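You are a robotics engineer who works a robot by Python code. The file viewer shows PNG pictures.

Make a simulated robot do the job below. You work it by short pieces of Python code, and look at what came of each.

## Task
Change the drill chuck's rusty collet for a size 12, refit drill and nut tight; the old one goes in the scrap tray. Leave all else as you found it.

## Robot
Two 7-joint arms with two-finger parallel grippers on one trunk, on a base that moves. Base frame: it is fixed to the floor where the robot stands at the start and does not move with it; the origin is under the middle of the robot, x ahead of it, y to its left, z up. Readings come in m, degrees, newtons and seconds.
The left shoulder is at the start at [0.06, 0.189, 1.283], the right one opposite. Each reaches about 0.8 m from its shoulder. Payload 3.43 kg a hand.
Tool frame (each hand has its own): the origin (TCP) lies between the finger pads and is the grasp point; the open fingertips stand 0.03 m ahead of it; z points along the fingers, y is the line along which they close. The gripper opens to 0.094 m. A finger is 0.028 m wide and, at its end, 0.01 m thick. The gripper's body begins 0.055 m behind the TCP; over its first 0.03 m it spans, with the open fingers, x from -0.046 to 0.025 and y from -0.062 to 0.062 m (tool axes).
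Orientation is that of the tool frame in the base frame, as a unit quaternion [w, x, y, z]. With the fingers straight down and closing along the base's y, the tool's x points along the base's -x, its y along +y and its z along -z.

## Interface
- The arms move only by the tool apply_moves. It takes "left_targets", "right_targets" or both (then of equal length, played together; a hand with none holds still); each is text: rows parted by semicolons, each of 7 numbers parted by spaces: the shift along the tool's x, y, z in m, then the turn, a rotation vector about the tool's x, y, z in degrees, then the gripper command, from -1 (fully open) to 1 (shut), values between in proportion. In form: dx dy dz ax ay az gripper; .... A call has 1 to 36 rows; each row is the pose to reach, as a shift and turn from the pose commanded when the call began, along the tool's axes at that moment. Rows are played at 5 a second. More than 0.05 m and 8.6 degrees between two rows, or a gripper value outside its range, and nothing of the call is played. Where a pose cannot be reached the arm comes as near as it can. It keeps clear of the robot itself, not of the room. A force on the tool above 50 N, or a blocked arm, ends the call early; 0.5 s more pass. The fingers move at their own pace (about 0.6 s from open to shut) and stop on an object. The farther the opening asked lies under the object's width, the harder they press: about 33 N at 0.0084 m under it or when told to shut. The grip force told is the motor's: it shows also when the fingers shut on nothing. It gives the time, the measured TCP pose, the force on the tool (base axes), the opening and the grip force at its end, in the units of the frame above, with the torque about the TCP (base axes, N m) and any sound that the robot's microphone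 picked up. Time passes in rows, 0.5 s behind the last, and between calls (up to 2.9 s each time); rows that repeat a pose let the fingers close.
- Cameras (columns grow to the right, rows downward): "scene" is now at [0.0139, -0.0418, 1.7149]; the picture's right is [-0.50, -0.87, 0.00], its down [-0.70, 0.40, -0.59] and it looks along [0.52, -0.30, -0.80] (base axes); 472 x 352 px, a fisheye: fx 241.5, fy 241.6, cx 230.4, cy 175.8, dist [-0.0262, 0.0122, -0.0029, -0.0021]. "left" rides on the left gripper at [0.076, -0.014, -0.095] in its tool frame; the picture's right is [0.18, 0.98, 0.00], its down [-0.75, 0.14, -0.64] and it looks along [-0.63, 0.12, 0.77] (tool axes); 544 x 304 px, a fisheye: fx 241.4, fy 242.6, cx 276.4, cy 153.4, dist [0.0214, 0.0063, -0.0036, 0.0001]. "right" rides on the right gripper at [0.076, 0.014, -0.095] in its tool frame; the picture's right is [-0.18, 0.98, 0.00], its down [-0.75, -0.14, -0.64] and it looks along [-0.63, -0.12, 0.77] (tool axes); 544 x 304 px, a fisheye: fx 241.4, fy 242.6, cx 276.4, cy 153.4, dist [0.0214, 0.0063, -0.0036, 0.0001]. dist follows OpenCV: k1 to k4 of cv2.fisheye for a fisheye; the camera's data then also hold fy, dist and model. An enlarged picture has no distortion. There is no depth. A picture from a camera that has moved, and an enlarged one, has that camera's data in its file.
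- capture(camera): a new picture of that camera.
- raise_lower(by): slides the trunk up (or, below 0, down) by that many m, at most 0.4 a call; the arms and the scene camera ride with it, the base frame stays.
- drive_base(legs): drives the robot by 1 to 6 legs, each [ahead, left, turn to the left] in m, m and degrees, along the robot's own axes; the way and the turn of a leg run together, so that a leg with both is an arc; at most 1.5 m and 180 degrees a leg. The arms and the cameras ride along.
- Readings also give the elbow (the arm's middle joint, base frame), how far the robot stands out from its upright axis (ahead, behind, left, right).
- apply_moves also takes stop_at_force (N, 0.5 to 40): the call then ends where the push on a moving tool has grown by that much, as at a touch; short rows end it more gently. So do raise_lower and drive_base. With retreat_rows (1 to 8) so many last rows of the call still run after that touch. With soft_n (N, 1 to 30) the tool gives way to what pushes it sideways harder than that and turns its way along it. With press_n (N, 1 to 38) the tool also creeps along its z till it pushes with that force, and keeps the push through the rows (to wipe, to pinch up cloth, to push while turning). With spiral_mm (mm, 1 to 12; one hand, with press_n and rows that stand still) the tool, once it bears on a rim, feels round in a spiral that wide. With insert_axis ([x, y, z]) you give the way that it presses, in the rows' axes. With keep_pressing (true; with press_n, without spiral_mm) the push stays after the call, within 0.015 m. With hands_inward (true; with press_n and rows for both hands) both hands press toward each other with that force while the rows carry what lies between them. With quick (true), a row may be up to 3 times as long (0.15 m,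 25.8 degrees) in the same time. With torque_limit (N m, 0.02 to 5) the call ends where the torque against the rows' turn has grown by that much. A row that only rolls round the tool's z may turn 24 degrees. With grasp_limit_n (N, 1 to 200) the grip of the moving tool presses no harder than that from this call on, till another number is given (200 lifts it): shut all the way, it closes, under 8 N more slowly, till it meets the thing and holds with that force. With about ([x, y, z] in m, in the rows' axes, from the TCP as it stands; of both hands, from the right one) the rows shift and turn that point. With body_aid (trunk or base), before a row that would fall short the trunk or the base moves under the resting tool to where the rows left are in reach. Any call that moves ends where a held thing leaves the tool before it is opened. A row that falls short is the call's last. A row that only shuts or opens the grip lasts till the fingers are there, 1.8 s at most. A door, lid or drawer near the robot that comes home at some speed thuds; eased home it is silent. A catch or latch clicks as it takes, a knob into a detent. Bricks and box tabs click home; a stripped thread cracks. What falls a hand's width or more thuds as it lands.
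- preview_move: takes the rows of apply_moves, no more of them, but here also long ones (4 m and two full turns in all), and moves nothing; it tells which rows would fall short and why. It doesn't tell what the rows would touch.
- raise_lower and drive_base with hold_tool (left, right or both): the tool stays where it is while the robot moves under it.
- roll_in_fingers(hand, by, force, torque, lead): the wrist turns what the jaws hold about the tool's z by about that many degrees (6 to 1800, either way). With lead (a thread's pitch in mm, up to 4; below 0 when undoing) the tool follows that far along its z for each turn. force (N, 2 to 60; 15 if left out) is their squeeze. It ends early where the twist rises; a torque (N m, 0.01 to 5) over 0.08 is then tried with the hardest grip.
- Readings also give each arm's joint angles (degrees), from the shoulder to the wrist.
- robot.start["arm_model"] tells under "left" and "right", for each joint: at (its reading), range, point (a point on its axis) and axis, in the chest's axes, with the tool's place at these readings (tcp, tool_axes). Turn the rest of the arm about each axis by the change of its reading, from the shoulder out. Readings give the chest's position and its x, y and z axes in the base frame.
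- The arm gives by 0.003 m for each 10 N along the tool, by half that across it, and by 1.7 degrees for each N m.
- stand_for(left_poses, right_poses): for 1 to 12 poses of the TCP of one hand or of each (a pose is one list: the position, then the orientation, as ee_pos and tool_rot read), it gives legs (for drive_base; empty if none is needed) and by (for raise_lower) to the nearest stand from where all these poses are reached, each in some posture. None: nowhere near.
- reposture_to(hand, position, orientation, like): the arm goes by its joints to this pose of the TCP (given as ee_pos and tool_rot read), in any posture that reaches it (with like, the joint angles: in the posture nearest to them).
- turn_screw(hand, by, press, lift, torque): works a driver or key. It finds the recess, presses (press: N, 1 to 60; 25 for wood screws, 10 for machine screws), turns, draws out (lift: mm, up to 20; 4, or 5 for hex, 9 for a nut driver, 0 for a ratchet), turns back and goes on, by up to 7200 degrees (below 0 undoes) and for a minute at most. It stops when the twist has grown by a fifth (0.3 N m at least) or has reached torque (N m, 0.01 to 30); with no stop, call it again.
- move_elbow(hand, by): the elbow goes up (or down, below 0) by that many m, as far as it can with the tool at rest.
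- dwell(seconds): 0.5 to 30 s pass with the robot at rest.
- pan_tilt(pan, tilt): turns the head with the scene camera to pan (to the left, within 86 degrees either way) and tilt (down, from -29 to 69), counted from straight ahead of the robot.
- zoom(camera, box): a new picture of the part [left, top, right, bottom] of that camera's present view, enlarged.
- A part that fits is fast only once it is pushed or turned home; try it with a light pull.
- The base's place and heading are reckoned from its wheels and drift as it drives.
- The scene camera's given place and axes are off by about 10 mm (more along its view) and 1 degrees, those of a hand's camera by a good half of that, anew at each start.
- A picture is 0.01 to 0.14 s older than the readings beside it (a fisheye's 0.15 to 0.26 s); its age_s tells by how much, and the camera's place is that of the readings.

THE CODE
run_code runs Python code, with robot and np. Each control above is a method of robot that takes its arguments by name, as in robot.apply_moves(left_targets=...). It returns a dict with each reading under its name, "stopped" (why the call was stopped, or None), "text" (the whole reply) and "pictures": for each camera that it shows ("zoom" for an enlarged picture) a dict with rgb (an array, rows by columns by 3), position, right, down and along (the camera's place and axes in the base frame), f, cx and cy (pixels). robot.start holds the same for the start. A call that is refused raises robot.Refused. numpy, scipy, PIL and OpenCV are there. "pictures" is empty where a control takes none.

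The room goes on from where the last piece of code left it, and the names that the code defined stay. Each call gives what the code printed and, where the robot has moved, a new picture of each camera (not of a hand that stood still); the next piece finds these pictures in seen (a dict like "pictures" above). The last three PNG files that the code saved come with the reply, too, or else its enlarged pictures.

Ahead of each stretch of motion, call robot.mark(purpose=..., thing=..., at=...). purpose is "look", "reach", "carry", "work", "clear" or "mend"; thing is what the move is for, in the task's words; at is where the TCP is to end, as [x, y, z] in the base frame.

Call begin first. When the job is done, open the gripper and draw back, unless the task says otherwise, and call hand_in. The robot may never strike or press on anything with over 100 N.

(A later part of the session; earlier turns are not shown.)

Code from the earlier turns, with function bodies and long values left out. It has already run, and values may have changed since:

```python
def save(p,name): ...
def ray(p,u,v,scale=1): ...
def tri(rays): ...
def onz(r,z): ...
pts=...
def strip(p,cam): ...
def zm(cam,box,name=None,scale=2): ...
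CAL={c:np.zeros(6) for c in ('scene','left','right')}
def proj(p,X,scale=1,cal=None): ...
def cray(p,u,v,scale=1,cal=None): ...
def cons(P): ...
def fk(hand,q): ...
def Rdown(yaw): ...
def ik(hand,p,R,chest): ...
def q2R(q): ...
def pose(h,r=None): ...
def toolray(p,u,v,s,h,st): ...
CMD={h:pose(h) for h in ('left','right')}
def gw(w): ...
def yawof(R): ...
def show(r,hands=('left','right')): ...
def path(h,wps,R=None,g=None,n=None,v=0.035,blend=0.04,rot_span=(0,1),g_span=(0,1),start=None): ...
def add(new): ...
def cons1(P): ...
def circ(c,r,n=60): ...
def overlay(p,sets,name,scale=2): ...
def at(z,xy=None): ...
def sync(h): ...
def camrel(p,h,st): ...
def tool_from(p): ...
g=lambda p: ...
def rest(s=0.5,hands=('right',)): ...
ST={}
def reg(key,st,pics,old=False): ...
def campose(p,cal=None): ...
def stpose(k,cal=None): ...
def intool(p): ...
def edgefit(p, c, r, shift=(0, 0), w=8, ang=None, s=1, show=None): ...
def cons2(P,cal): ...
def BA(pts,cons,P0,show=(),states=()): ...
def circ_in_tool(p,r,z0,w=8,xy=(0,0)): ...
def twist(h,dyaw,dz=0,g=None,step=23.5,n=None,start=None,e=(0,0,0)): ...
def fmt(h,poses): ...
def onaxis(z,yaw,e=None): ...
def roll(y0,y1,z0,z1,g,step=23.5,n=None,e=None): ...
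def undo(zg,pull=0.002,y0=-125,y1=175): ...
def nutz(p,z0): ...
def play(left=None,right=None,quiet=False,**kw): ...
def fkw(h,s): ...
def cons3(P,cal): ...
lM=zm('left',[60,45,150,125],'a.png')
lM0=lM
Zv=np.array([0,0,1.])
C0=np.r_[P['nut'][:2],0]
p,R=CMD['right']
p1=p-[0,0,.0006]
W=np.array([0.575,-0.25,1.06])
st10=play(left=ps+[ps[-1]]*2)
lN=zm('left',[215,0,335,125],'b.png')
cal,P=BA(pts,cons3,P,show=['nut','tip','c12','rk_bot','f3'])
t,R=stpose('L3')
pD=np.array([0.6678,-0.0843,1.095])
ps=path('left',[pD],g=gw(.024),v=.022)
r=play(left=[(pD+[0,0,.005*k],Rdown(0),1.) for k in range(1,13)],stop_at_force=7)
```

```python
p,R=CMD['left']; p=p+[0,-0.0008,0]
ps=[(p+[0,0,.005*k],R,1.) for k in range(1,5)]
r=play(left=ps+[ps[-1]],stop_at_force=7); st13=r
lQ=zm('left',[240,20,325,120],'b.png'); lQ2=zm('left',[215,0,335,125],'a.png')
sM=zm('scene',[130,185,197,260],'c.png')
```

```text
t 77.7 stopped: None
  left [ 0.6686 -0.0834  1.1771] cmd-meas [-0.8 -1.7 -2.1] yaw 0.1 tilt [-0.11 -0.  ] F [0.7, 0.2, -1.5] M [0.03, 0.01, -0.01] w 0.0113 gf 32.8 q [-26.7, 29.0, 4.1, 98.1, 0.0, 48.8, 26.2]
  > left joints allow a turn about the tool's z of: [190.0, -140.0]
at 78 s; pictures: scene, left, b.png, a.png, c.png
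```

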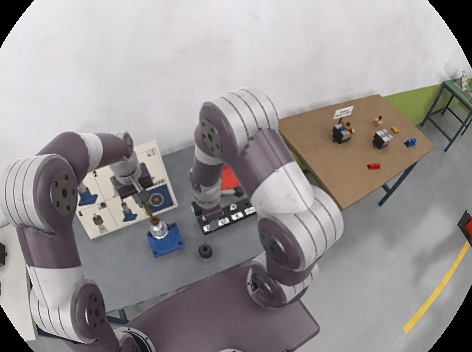

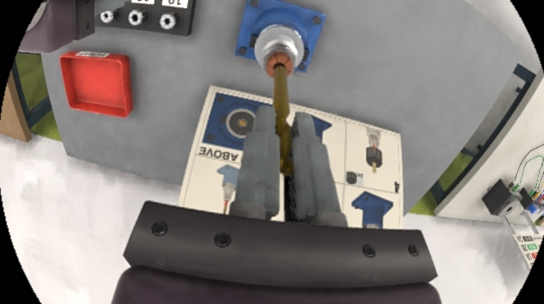

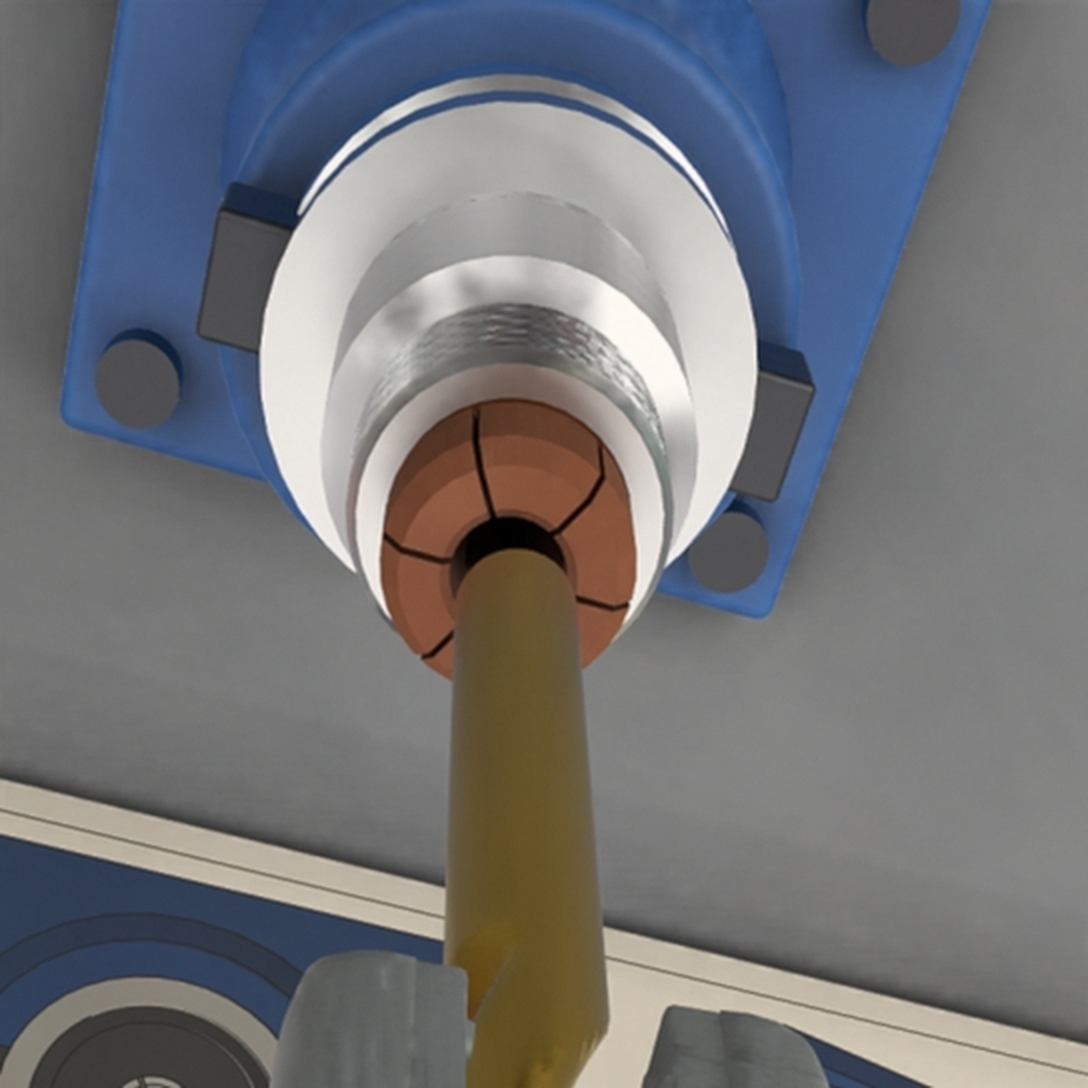

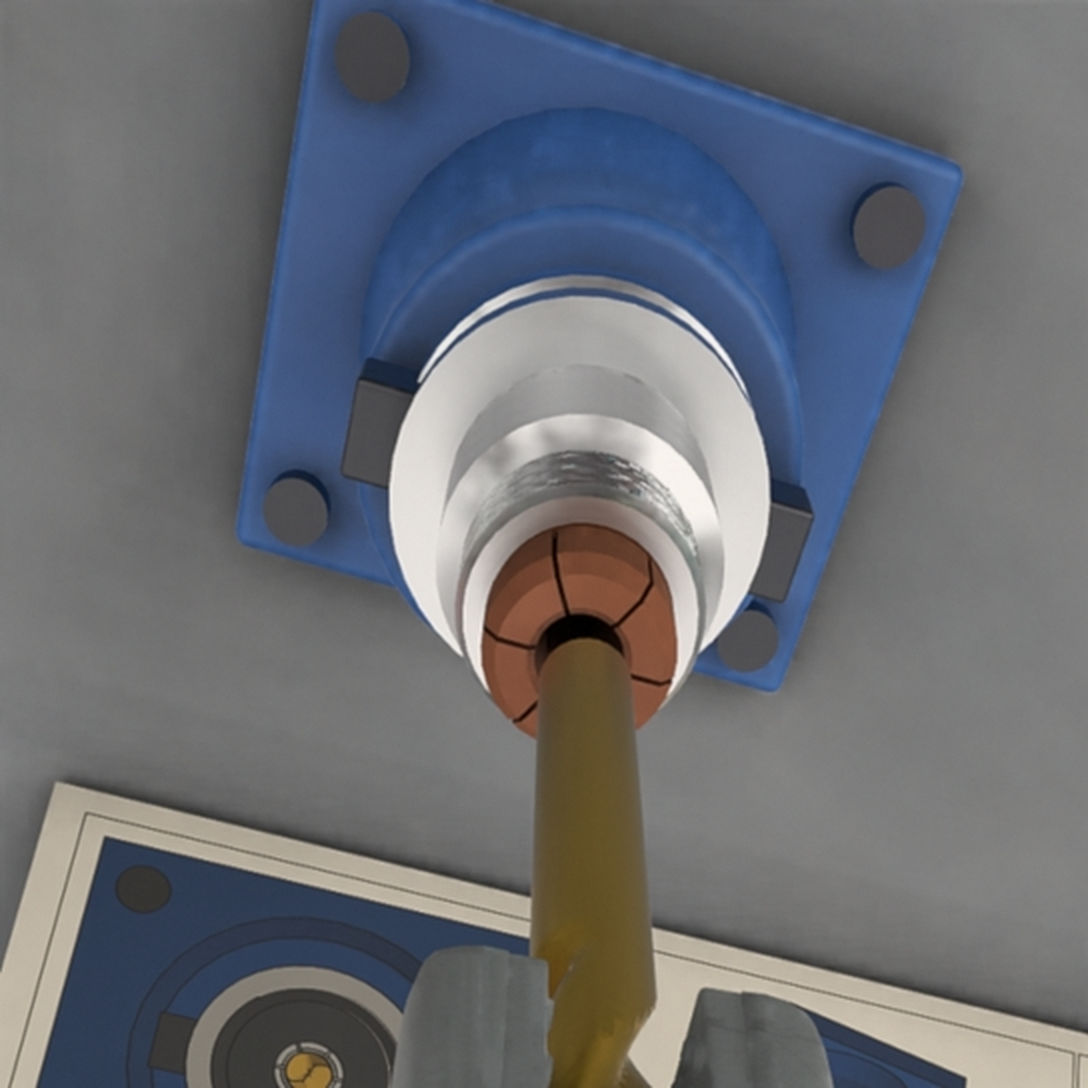

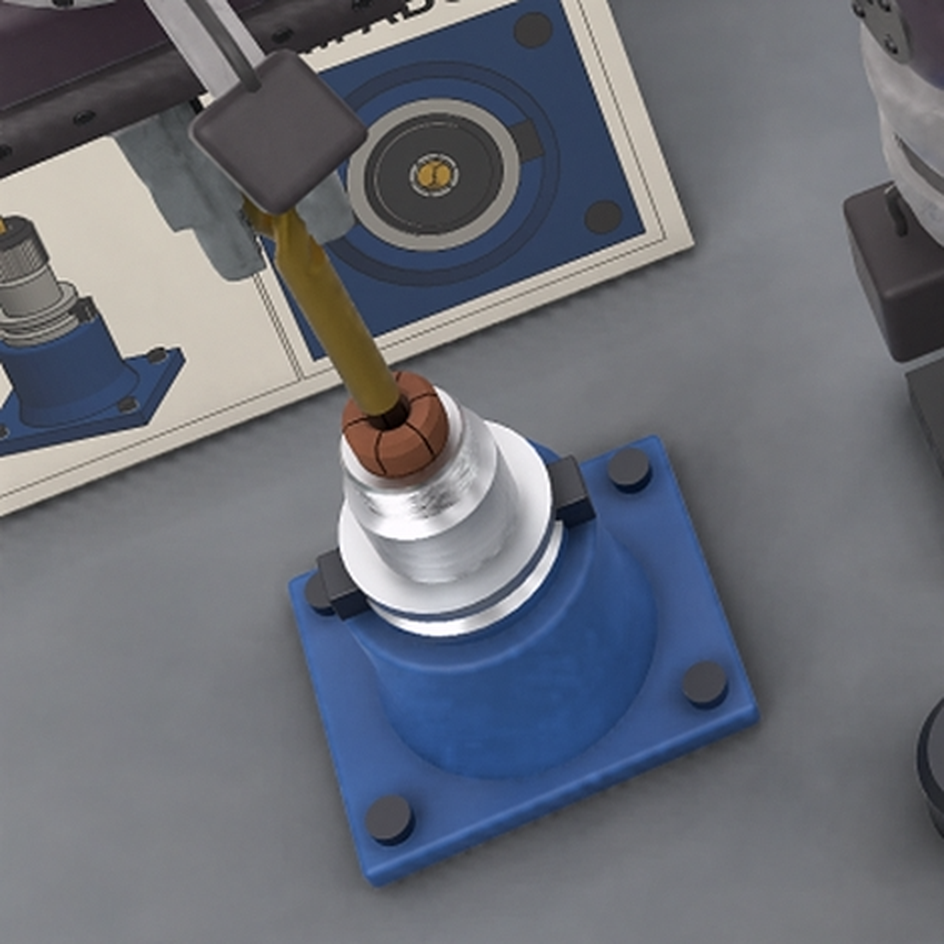

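```python
DRILL_OUT=CMD['left']; p,R=CMD['left']; LW=np.array([0.62,0.125,1.19])
robot.mark(purpose='carry',thing='drill',at=list(LW))
r=play(left=path('left',[p+[0,0,.012],LW],blend=.012,v=.04)); st14=r
robot.mark(purpose='reach',thing='rusty collet',at=list(at(1.0505)))
ps=path('right',[[0.60,-0.205,1.10],at(1.105),at(1.07)],Rdown(85),gw(.044),blend=.03,v=.04)
st15=play(right=ps+[ps[-1]]*2)
rU=zm('right',[208,0,345,140],'a.png')
lS=zm('left',[60,30,200,140],'b.png')
```

```text
t 80.3 stopped: None
  left [0.6215 0.1266 1.1889] cmd-meas [-1.5 -1.6  1.1] yaw 0.1 tilt [-0.11 -0.  ] F [0.7, 0.7, -0.8] M [-0.03, 0.01, -0.02] w 0.0113 gf 32.9 q [3.5, 12.3, 8.8, 116.5, 0.0, 42.4, -4.0]
  > left joints allow a turn about the tool's z of: [160.0, -170.0]
t 83.0 stopped: None
  right [ 0.6673 -0.0848  1.0696] cmd-meas [0.4 0.3 0.4] yaw 85.1 tilt [-0.08  0.08] F [0.1, 0.3, 0.5] M [0.0, 0.03, -0.03] w 0.0445 gf 0.0 q [-26.6, 28.3, 31.0, 84.1, 0.2, 36.7, -58.0]
  > right joints allow a turn about the tool's z of: [230.0, -110.0]
at 83 s; pictures: scene, right, left, a.png, b.png
```

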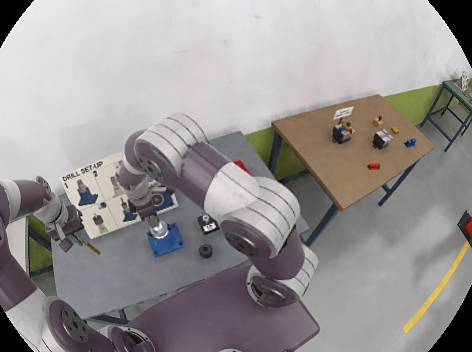

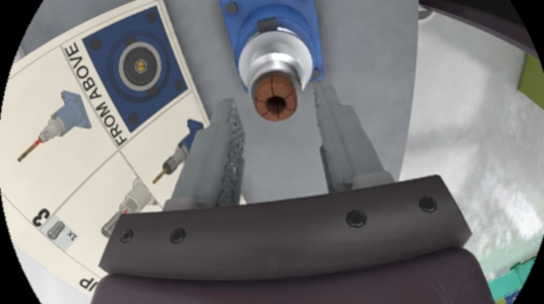

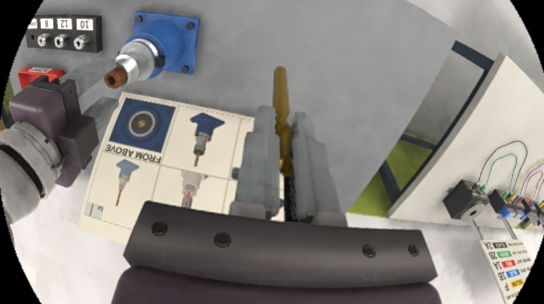

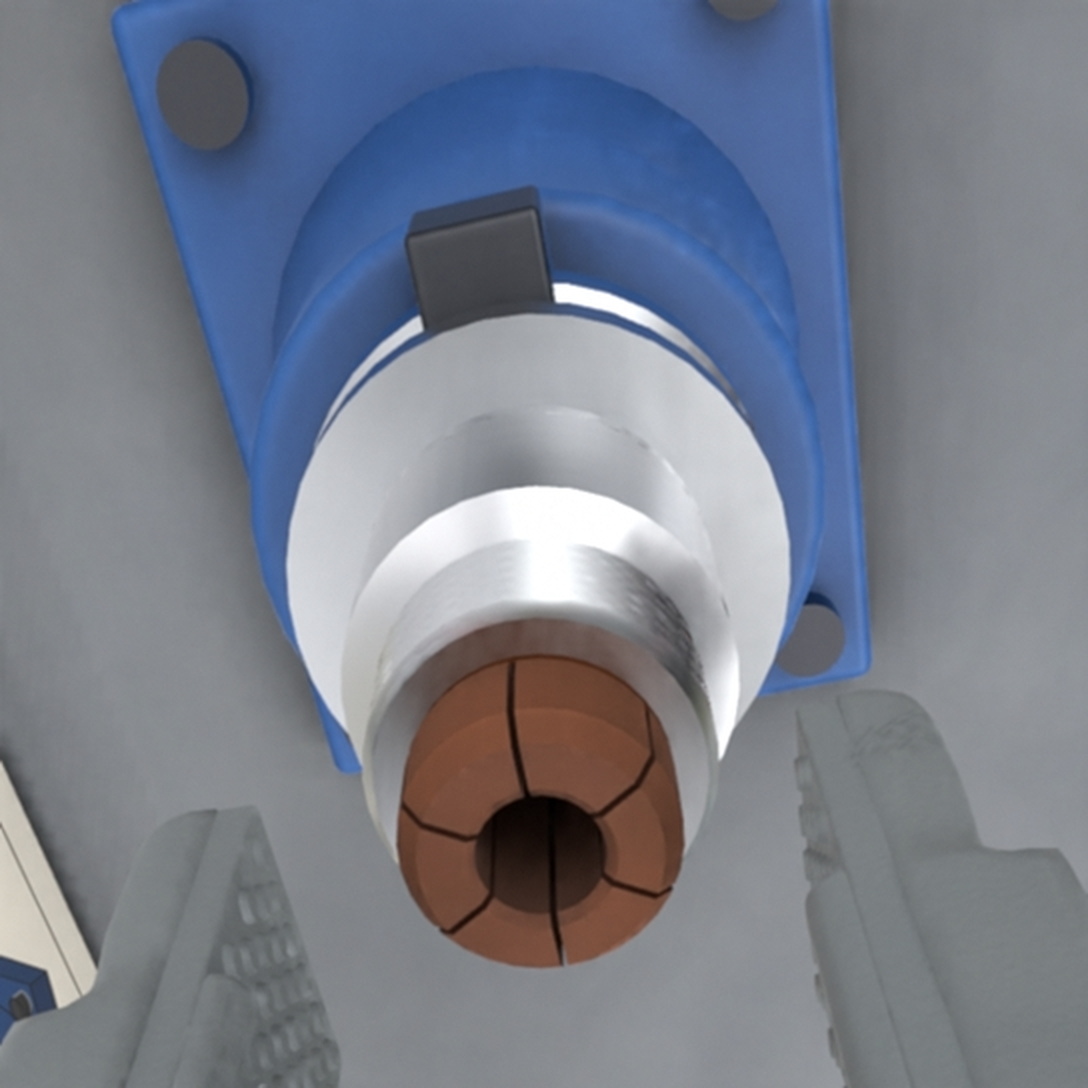

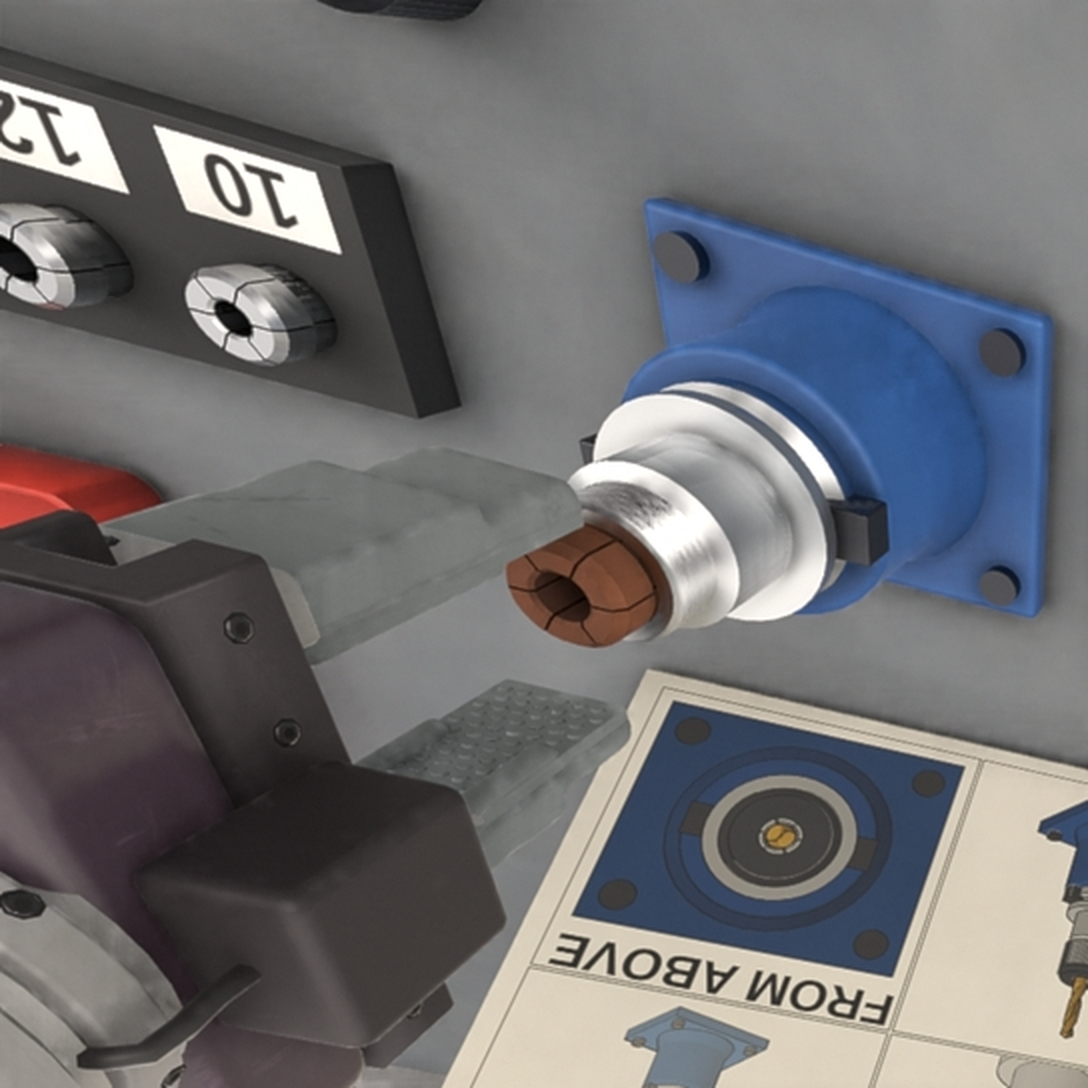

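```python
lS2=zm('left',[95,52,145,100]); rU2=zm('right',[240,58,312,130])
reg('R8',st15,[rU,rU2]); reg('L4',st15,[lS,lS2])
add({'bFR':[(rU,202,95,2)],'bNL':[(rU,809,640,2),(lS,1000,353,2)],'bNR':[(lS,676,258,2)],'bFL':[(lS,997,586,2)],'key3':[(rU,407,237,2)],'key4':[(rU,539,206,2)],'key1':[(lS,869,515,2)],'key2':[(lS,869,566,2)],
'c10':[(lS,235,318,2)],'l10a':[(lS,343,254,2)],'l10b':[(lS,315,172,2)],'rk_bot':[(lS,389,164,2)],'col':[(rU,541,853,2),(lS,559,595,2)],'g3':[(lS,503,681,2)]})
P['col']=np.array([.6677,-.0845,1.033]); P['g3']=np.array([.69,-.1,1.04])
def cons4(P,cal):
    t,R=stpose('R8',cal); f=P['f1']+[0,(0.0944-0.0445)/2,0]
    return cons3(P,cal)+list((P['col']-P['nut'])[:2]/3e-4)+list((t+R@f-P['g3'])/5e-4)
import io,contextlib
def BAq(cons,show):
    global P
    b=io.StringIO()
    with contextlib.redirect_stdout(b): cal,P=BA(pts,cons,P,show=show)
    CAL.update(cal); print('\n'.join(l for l in b.getvalue().splitlines() if l.split()[0] not in ST))
BAq(cons4,['nut','col','c12'])
t,R=stpose('R8'); print('right true',t,np.degrees(R[:2,2]),'cmd',CMD['right'][0],'col in tool',R.T@(P['col']-t))
C0=np.r_[P['nut'][:2],0]; zc=P['col'][2]
sets=[circ(C0+Zv*zc,.012),circ(C0+Zv*(zc-.003),.014),circ(C0+Zv*(zc-.014),.014),circ(C0+Zv*(zc-.014),.0175),circ(C0+Zv*zc,.0074)]
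overlay(lS2,sets,'a.png');overlay(rU2,sets,'b.png')
```

```text
outlier R0 tray1 4.1
  outlier L1 l10a 3.2
  outlier L1 bNR 3.0
  outlier L1 bFL 3.2
  outlier R6 l10a 2.6
  outlier R6 l8b 3.5
  outlier R6 lDb 3.5
  outlier L4 key1 2.8
  outlier L3 key1 2.9
cost 167.3598081016168 772
scene [0.71 0.83 0.18] [-4.5 -8.  -7.2] +- [0.15 0.16 0.14] [2.3 2.1 1.8]
left [ 0.02 -0.21 -0.24] [-2.5 -4.8 -5.3] +- [0.07 0.08 0.07] [0.2 0.5 0.8]
right [0.08 0.12 0.29] [-0.9  4.   6.2] +- [0.06 0.07 0.07] [0.2 0.5 0.8]
odo [-0.   -0.    0.26] [-1.9 -0.9  0. ] +- [0.01 0.01 0.09] [1.  1.2 0.1]
nut [ 0.6678 -0.0844  1.0393] [0.4 0.4 0.9]
col [ 0.6679 -0.0848  1.0324] [0.4 0.4 0.9]
c12 [ 0.657  -0.324   0.8935] [0.6 0.6 1. ]
right true [ 0.6675 -0.0842  1.07  ] [-0.0664  0.1407] cmd [ 0.6677 -0.0845  1.07  ] col in tool [ 0.0007 -0.0005  0.0376]
at 83 s; pictures: a.png, b.png
```

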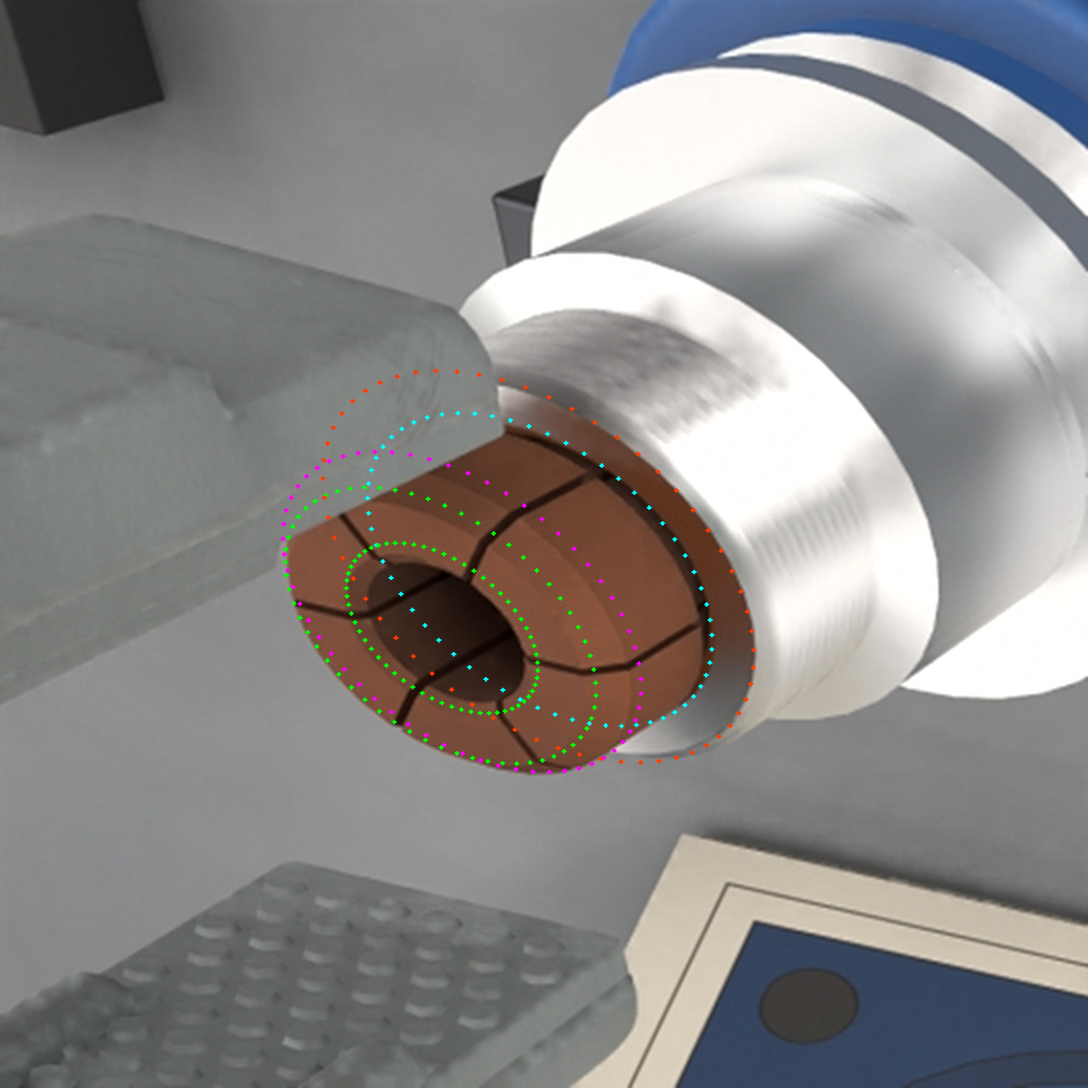

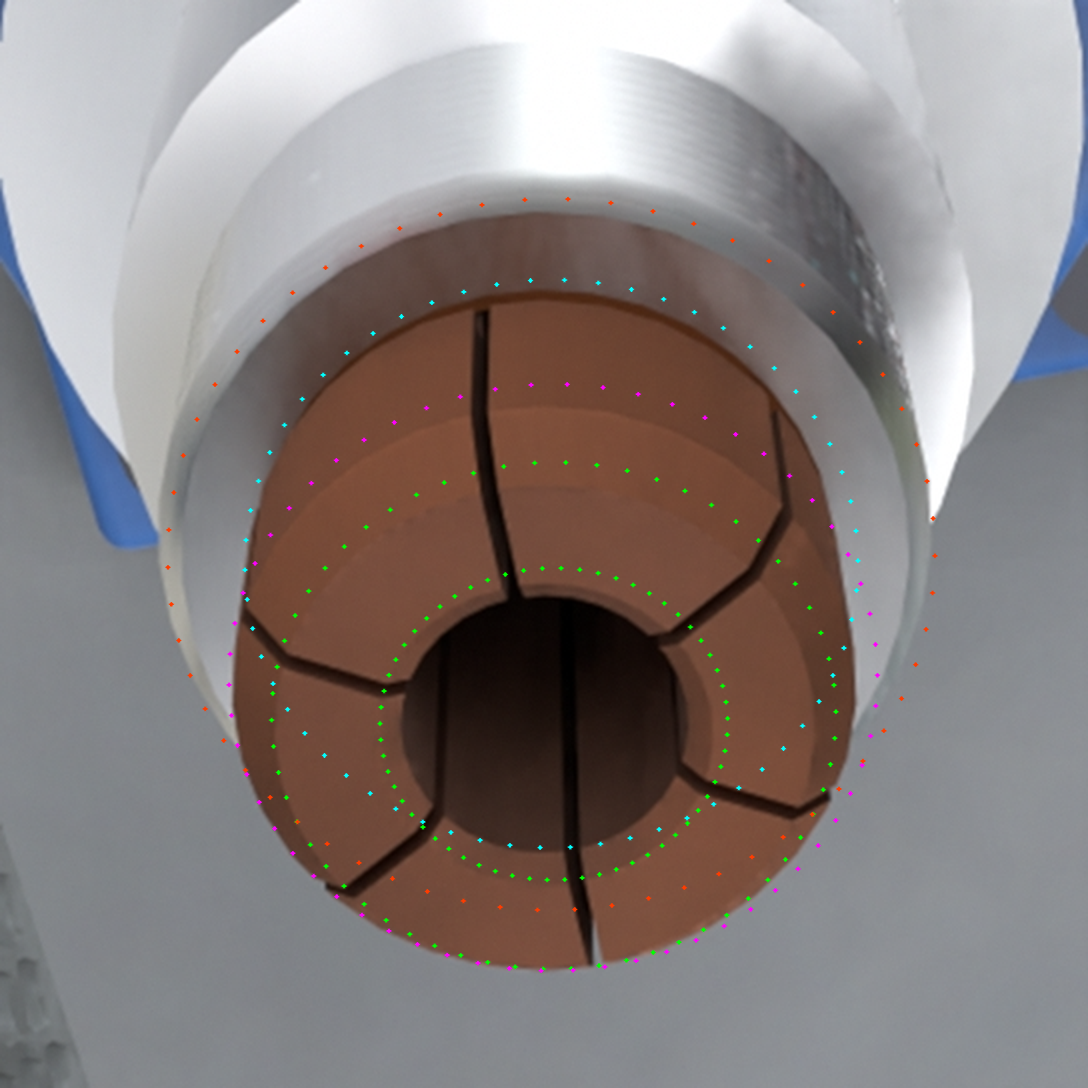

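```python
pC=np.array([0.6680,-0.0847,1.0505]); RC=Rdown(85)
ps=path('right',[pC],g=gw(.036),n=3)
r=play(right=ps+[ps[-1]]+[(pC,RC,1.)]*3); st16=r; COL_IN=CMD['right']
rV=zm('right',[236,60,318,145],'a.png')
assert np.linalg.norm(r['right_wrist_force'])<9 and abs(r['right_grip_width']-.027)<.003
robot.mark(purpose='carry',thing='rusty collet',at=[0.79,-0.43,0.915])
ps=[(pC+[0,-0.0006*min(k,3)/3,.005*k],RC,1.) for k in range(1,10)]
r=play(right=ps+[ps[-1]],stop_at_force=8); st17=r
rW=zm('right',[236,45,318,145],'b.png')
lT=zm('left',[75,45,150,115],'c.png'); lT['st']='L4'
```

```text
t 85.0 stopped: None
  right [ 0.6686 -0.0853  1.0496] cmd-meas [-0.6  0.6  0.9] yaw 85.1 tilt [-0.15  0.33] F [0.2, -0.4, 0.1] M [0.0, 0.0, 0.0] w 0.0251 gf 33.3 q [-26.3, 30.7, 31.9, 83.0, 0.7, 34.2, -58.7]
  > right joints allow a turn about the tool's z of: [230.0, -110.0]
t 87.2 stopped: None
  right [ 0.6686 -0.0845  1.0956] cmd-meas [-0.6 -0.8 -0.1] yaw 85.1 tilt [-0.15  0.33] F [0.6, 0.2, -2.3] M [-0.01, -0.02, 0.01] w 0.0251 gf 33.1 q [-26.3, 25.6, 29.6, 85.0, 0.6, 39.8, -58.6]
  > right joints allow a turn about the tool's z of: [230.0, -110.0]
at 87 s; pictures: scene, right, a.png, b.png, c.png
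```

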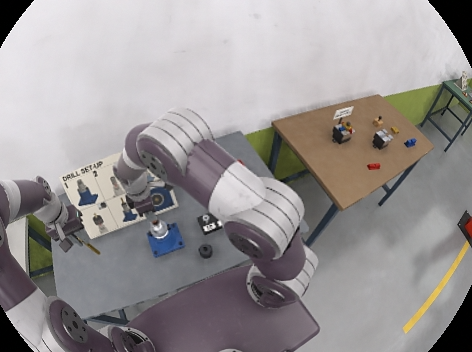

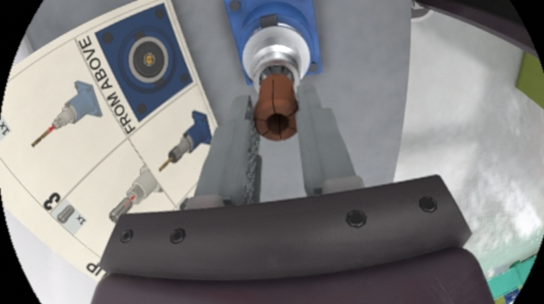

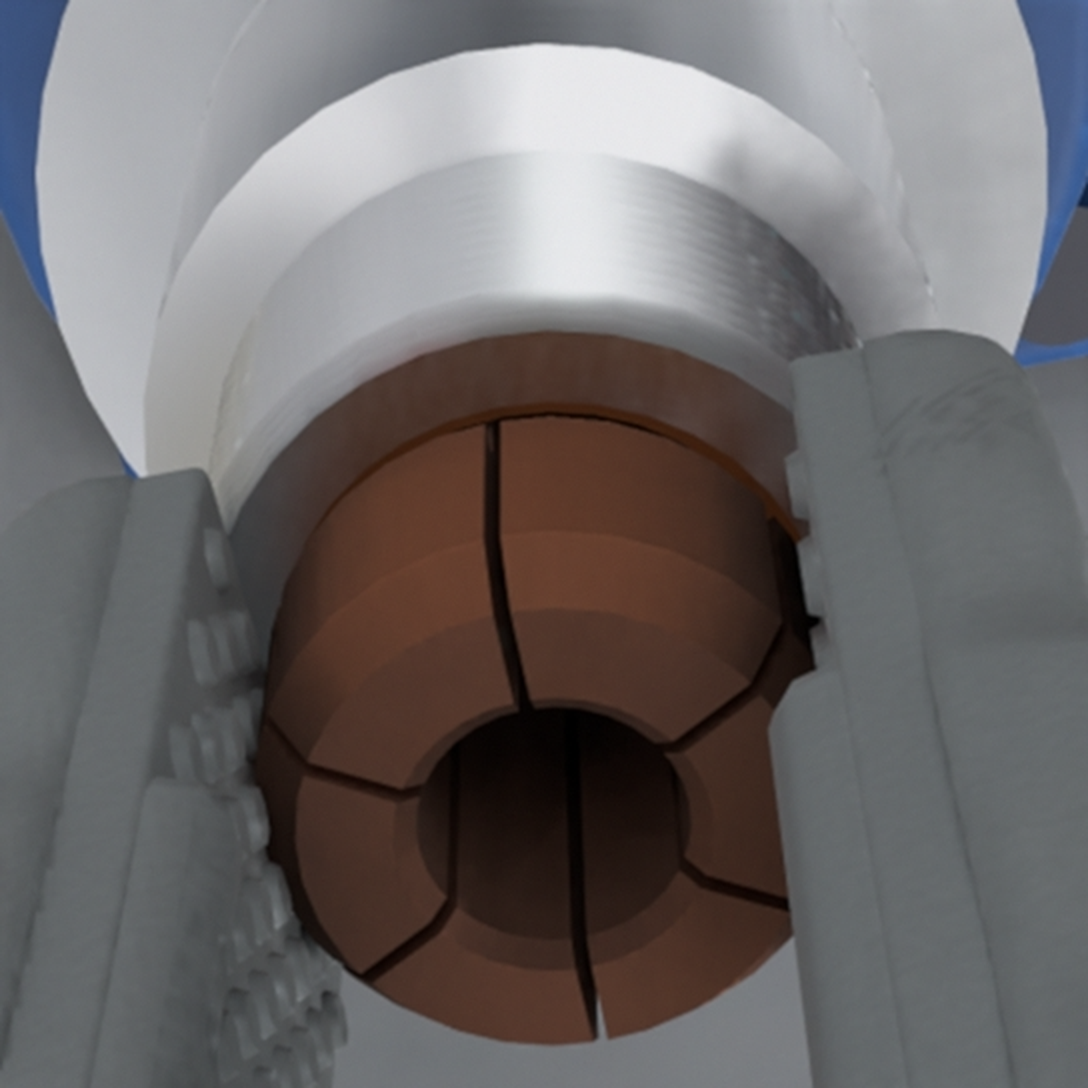

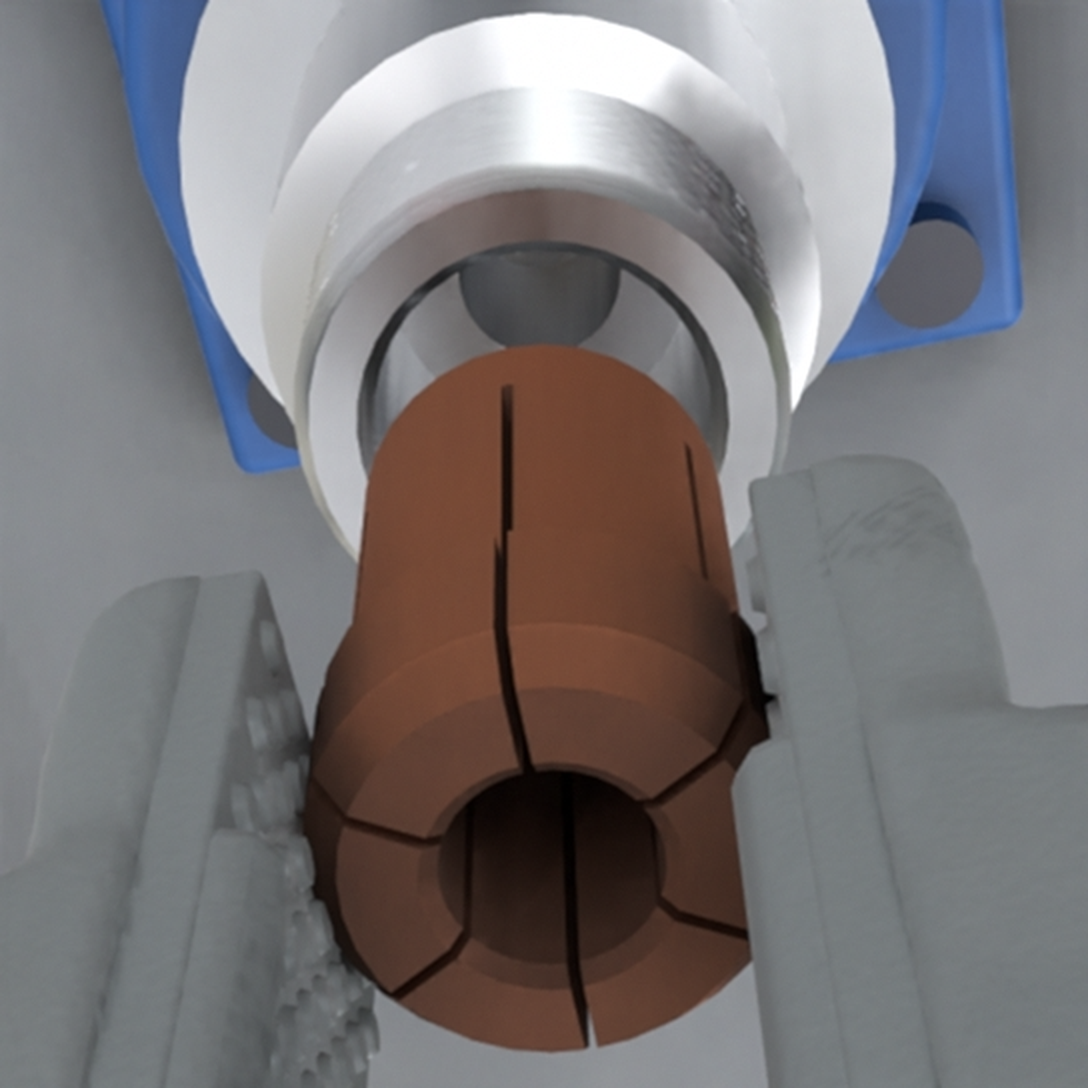

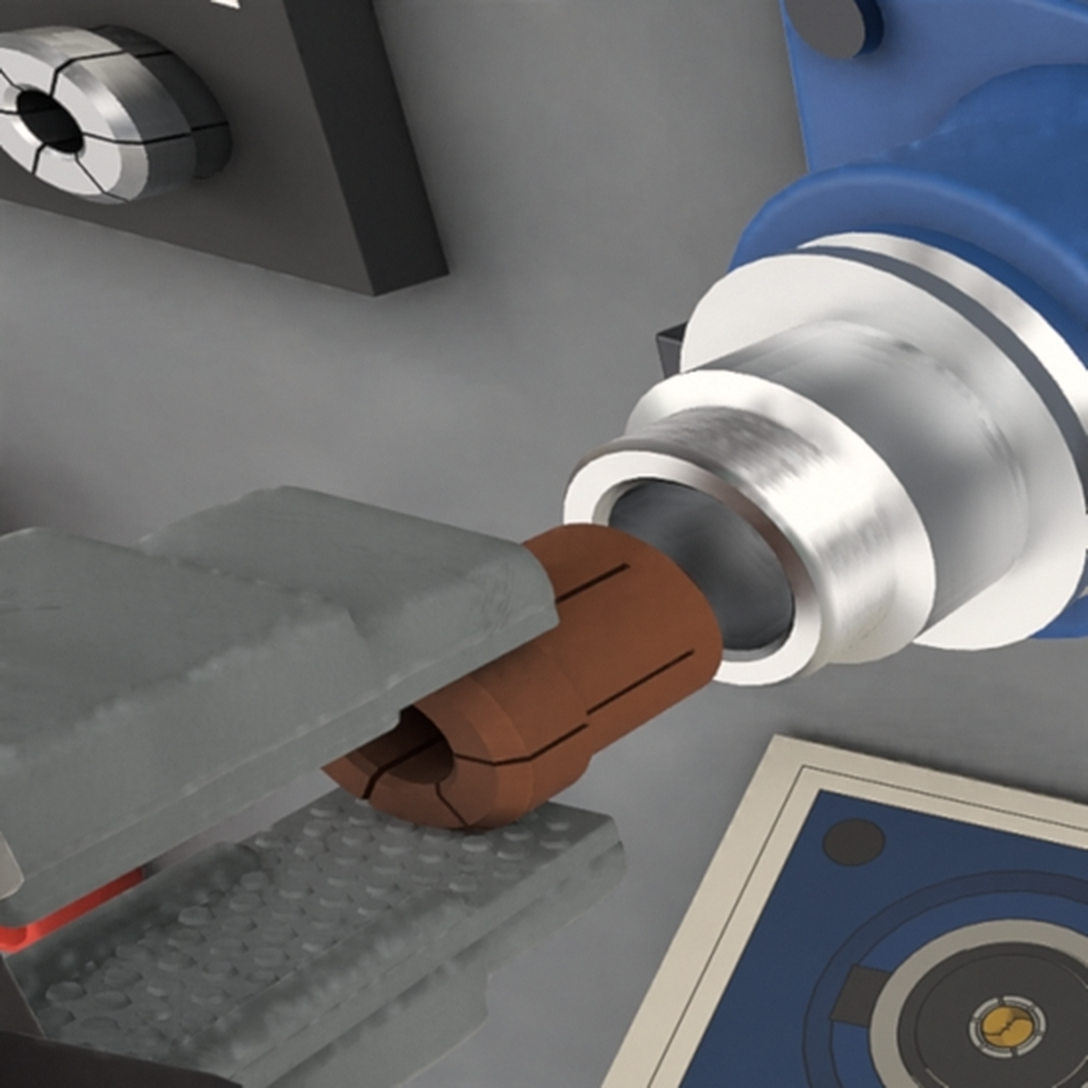

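```python
C0=np.r_[P['nut'][:2],0]
overlay(lT,[circ(C0+Zv*1.0184,.0135),circ(C0+Zv*1.0354,.012),circ(C0+Zv*1.0774,.0115)],'c.png')
TP=np.array([0.787,-0.432]); p,R=CMD['right']
ps=path('right',[p+[0,0,.008],np.r_[TP,1.04],np.r_[TP,0.923]],blend=[.008,.09],v=.042)
pv=robot.preview_move(right_targets=fmt('right',ps+[(np.r_[TP,0.905],R,1.)])); print(pv['text'])
assert 'every row is in reach' in pv['text']
r=play(right=ps); assert not r['stopped']
r=play(right=path('right',[np.r_[TP,0.905]],n=7),stop_at_force=4)
rX=zm('right',[200,20,360,170],'a.png')
```

```text
every row is in reach
t 90.3 stopped: None
  right [ 0.7864 -0.4316  0.9227] cmd-meas [ 0.6 -0.4  0.3] yaw 85.2 tilt [-0.17 -0.16] F [-0.1, 0.0, -0.7] M [-0.02, -0.02, -0.01] w 0.0251 gf 33.5 q [18.0, 68.9, 20.0, 49.2, -0.1, 41.9, -102.4]
  > right joints allow a turn about the tool's z of: [270.0, -70.0]
t 91.6 stopped: stopped in row 4 (right hand): the force on the tool changed by as much as was asked; the commanded pose now lies on the row's line, as far along as the tool got
  right [ 0.7859 -0.4332  0.9158] cmd-meas [1.1 1.2 0. ] yaw 85.2 tilt [-0.25 -0.07] F [0.5, -0.1, -1.6] M [0.01, 0.04, 0.04] w 0.0251 gf 32.7 q [18.1, 70.3, 19.5, 48.1, -0.1, 42.1, -102.5]
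  > right joints allow a turn about the tool's z of: [270.0, -70.0]
  > stopped in row 4 (right hand): the force on the tool changed by as much as was asked; the commanded pose now lies on the row's line, as far along as the tool got
at 92 s; pictures: scene, right, c.png, a.png
```

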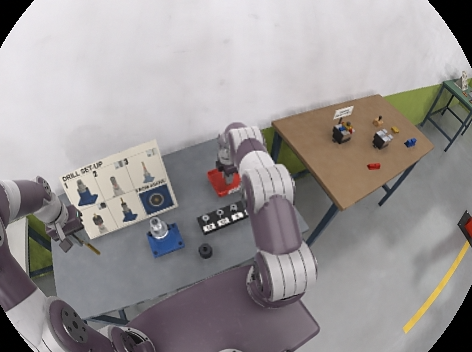

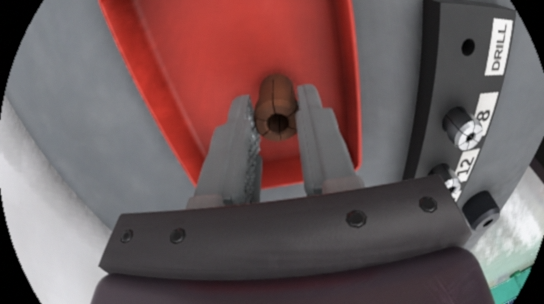

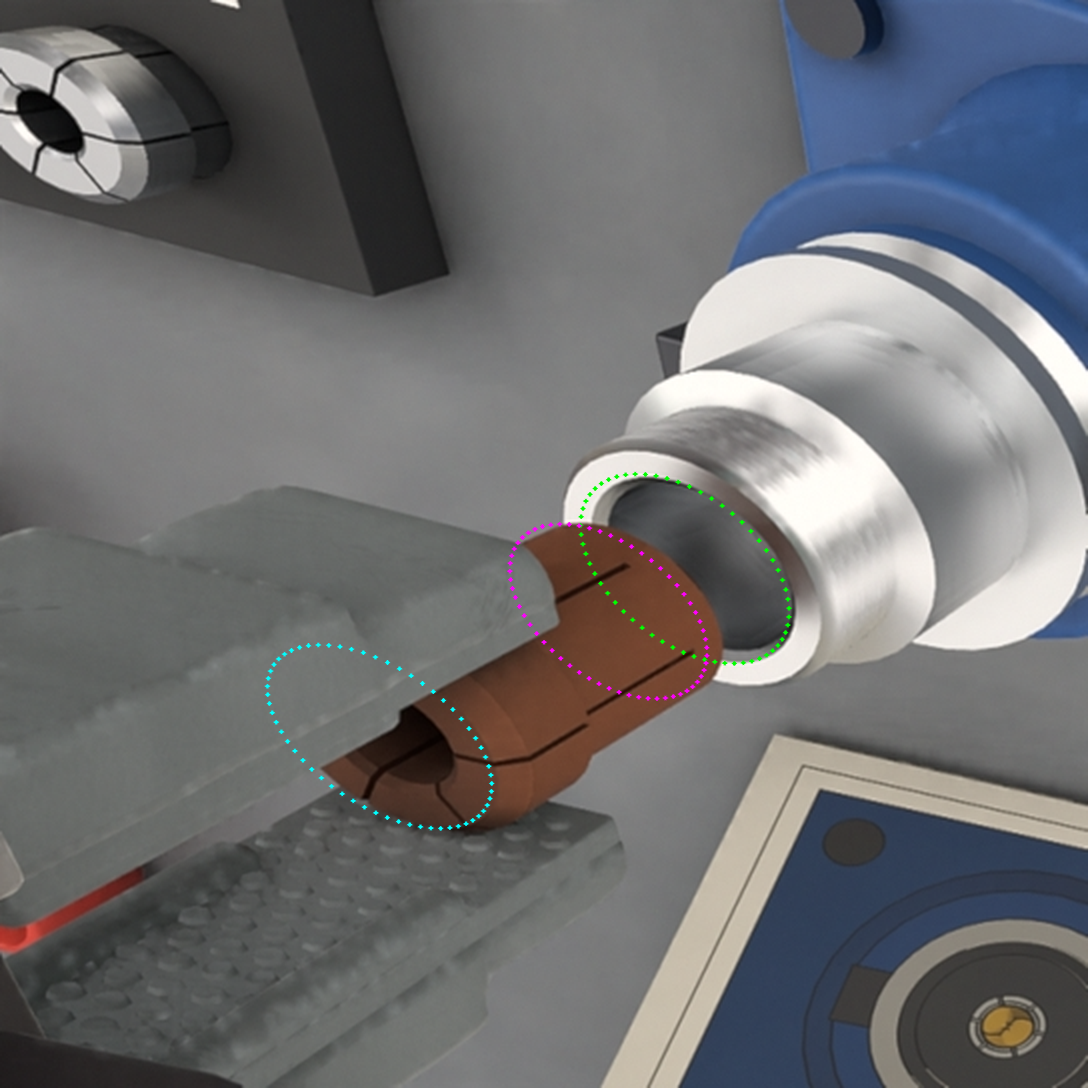

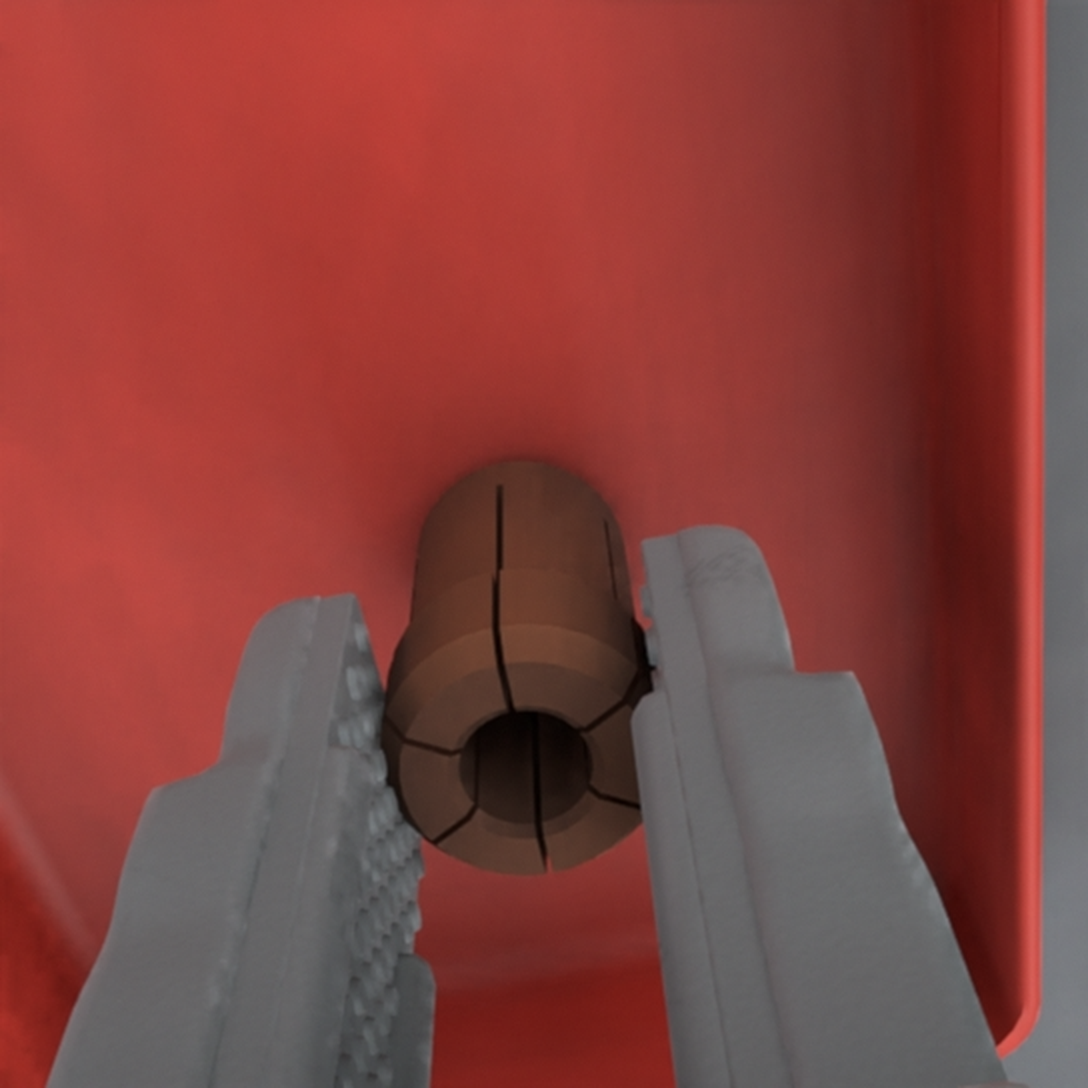

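```python
p,R=CMD['right']; p1=p-[0,0,.0006]; C12=P['c12'][:2].copy()
robot.mark(purpose='clear',thing='rusty collet',at=list(p1+[0,0,.03]))
ps=[(p1,R,1.),(p1,R,gw(.044)),(p1+[0,0,.008],R,gw(.044)),(p1+[0,0,.022],R,gw(.044))]
r=play(right=ps,quiet=True)
robot.mark(purpose='reach',thing='size 12 collet',at=list(np.r_[C12,.9117]))
ps=path('right',[p1+[0,0,.045],np.r_[C12,.96],np.r_[C12,.9315]],blend=.02,v=.04)
st18=play(right=ps+[ps[-1]]*2)
rY=zm('right',[240,58,312,130],'b.png'); rY2=zm('right',[225,0,400,190],'a.png')
```

```text
t 95.8 stopped: None
  right [ 0.658  -0.3228  0.9315] cmd-meas [-1.  -1.2  0. ] yaw 85.1 tilt [-0.08 -0.08] F [0.0, 0.5, -1.1] M [0.01, 0.0, -0.01] w 0.0443 gf 0.0 q [7.9, 39.8, 42.0, 83.5, -0.3, 14.9, -92.1]
  > right joints allow a turn about the tool's z of: [260.0, -80.0]
at 96 s; pictures: scene, right, b.png, a.png
```

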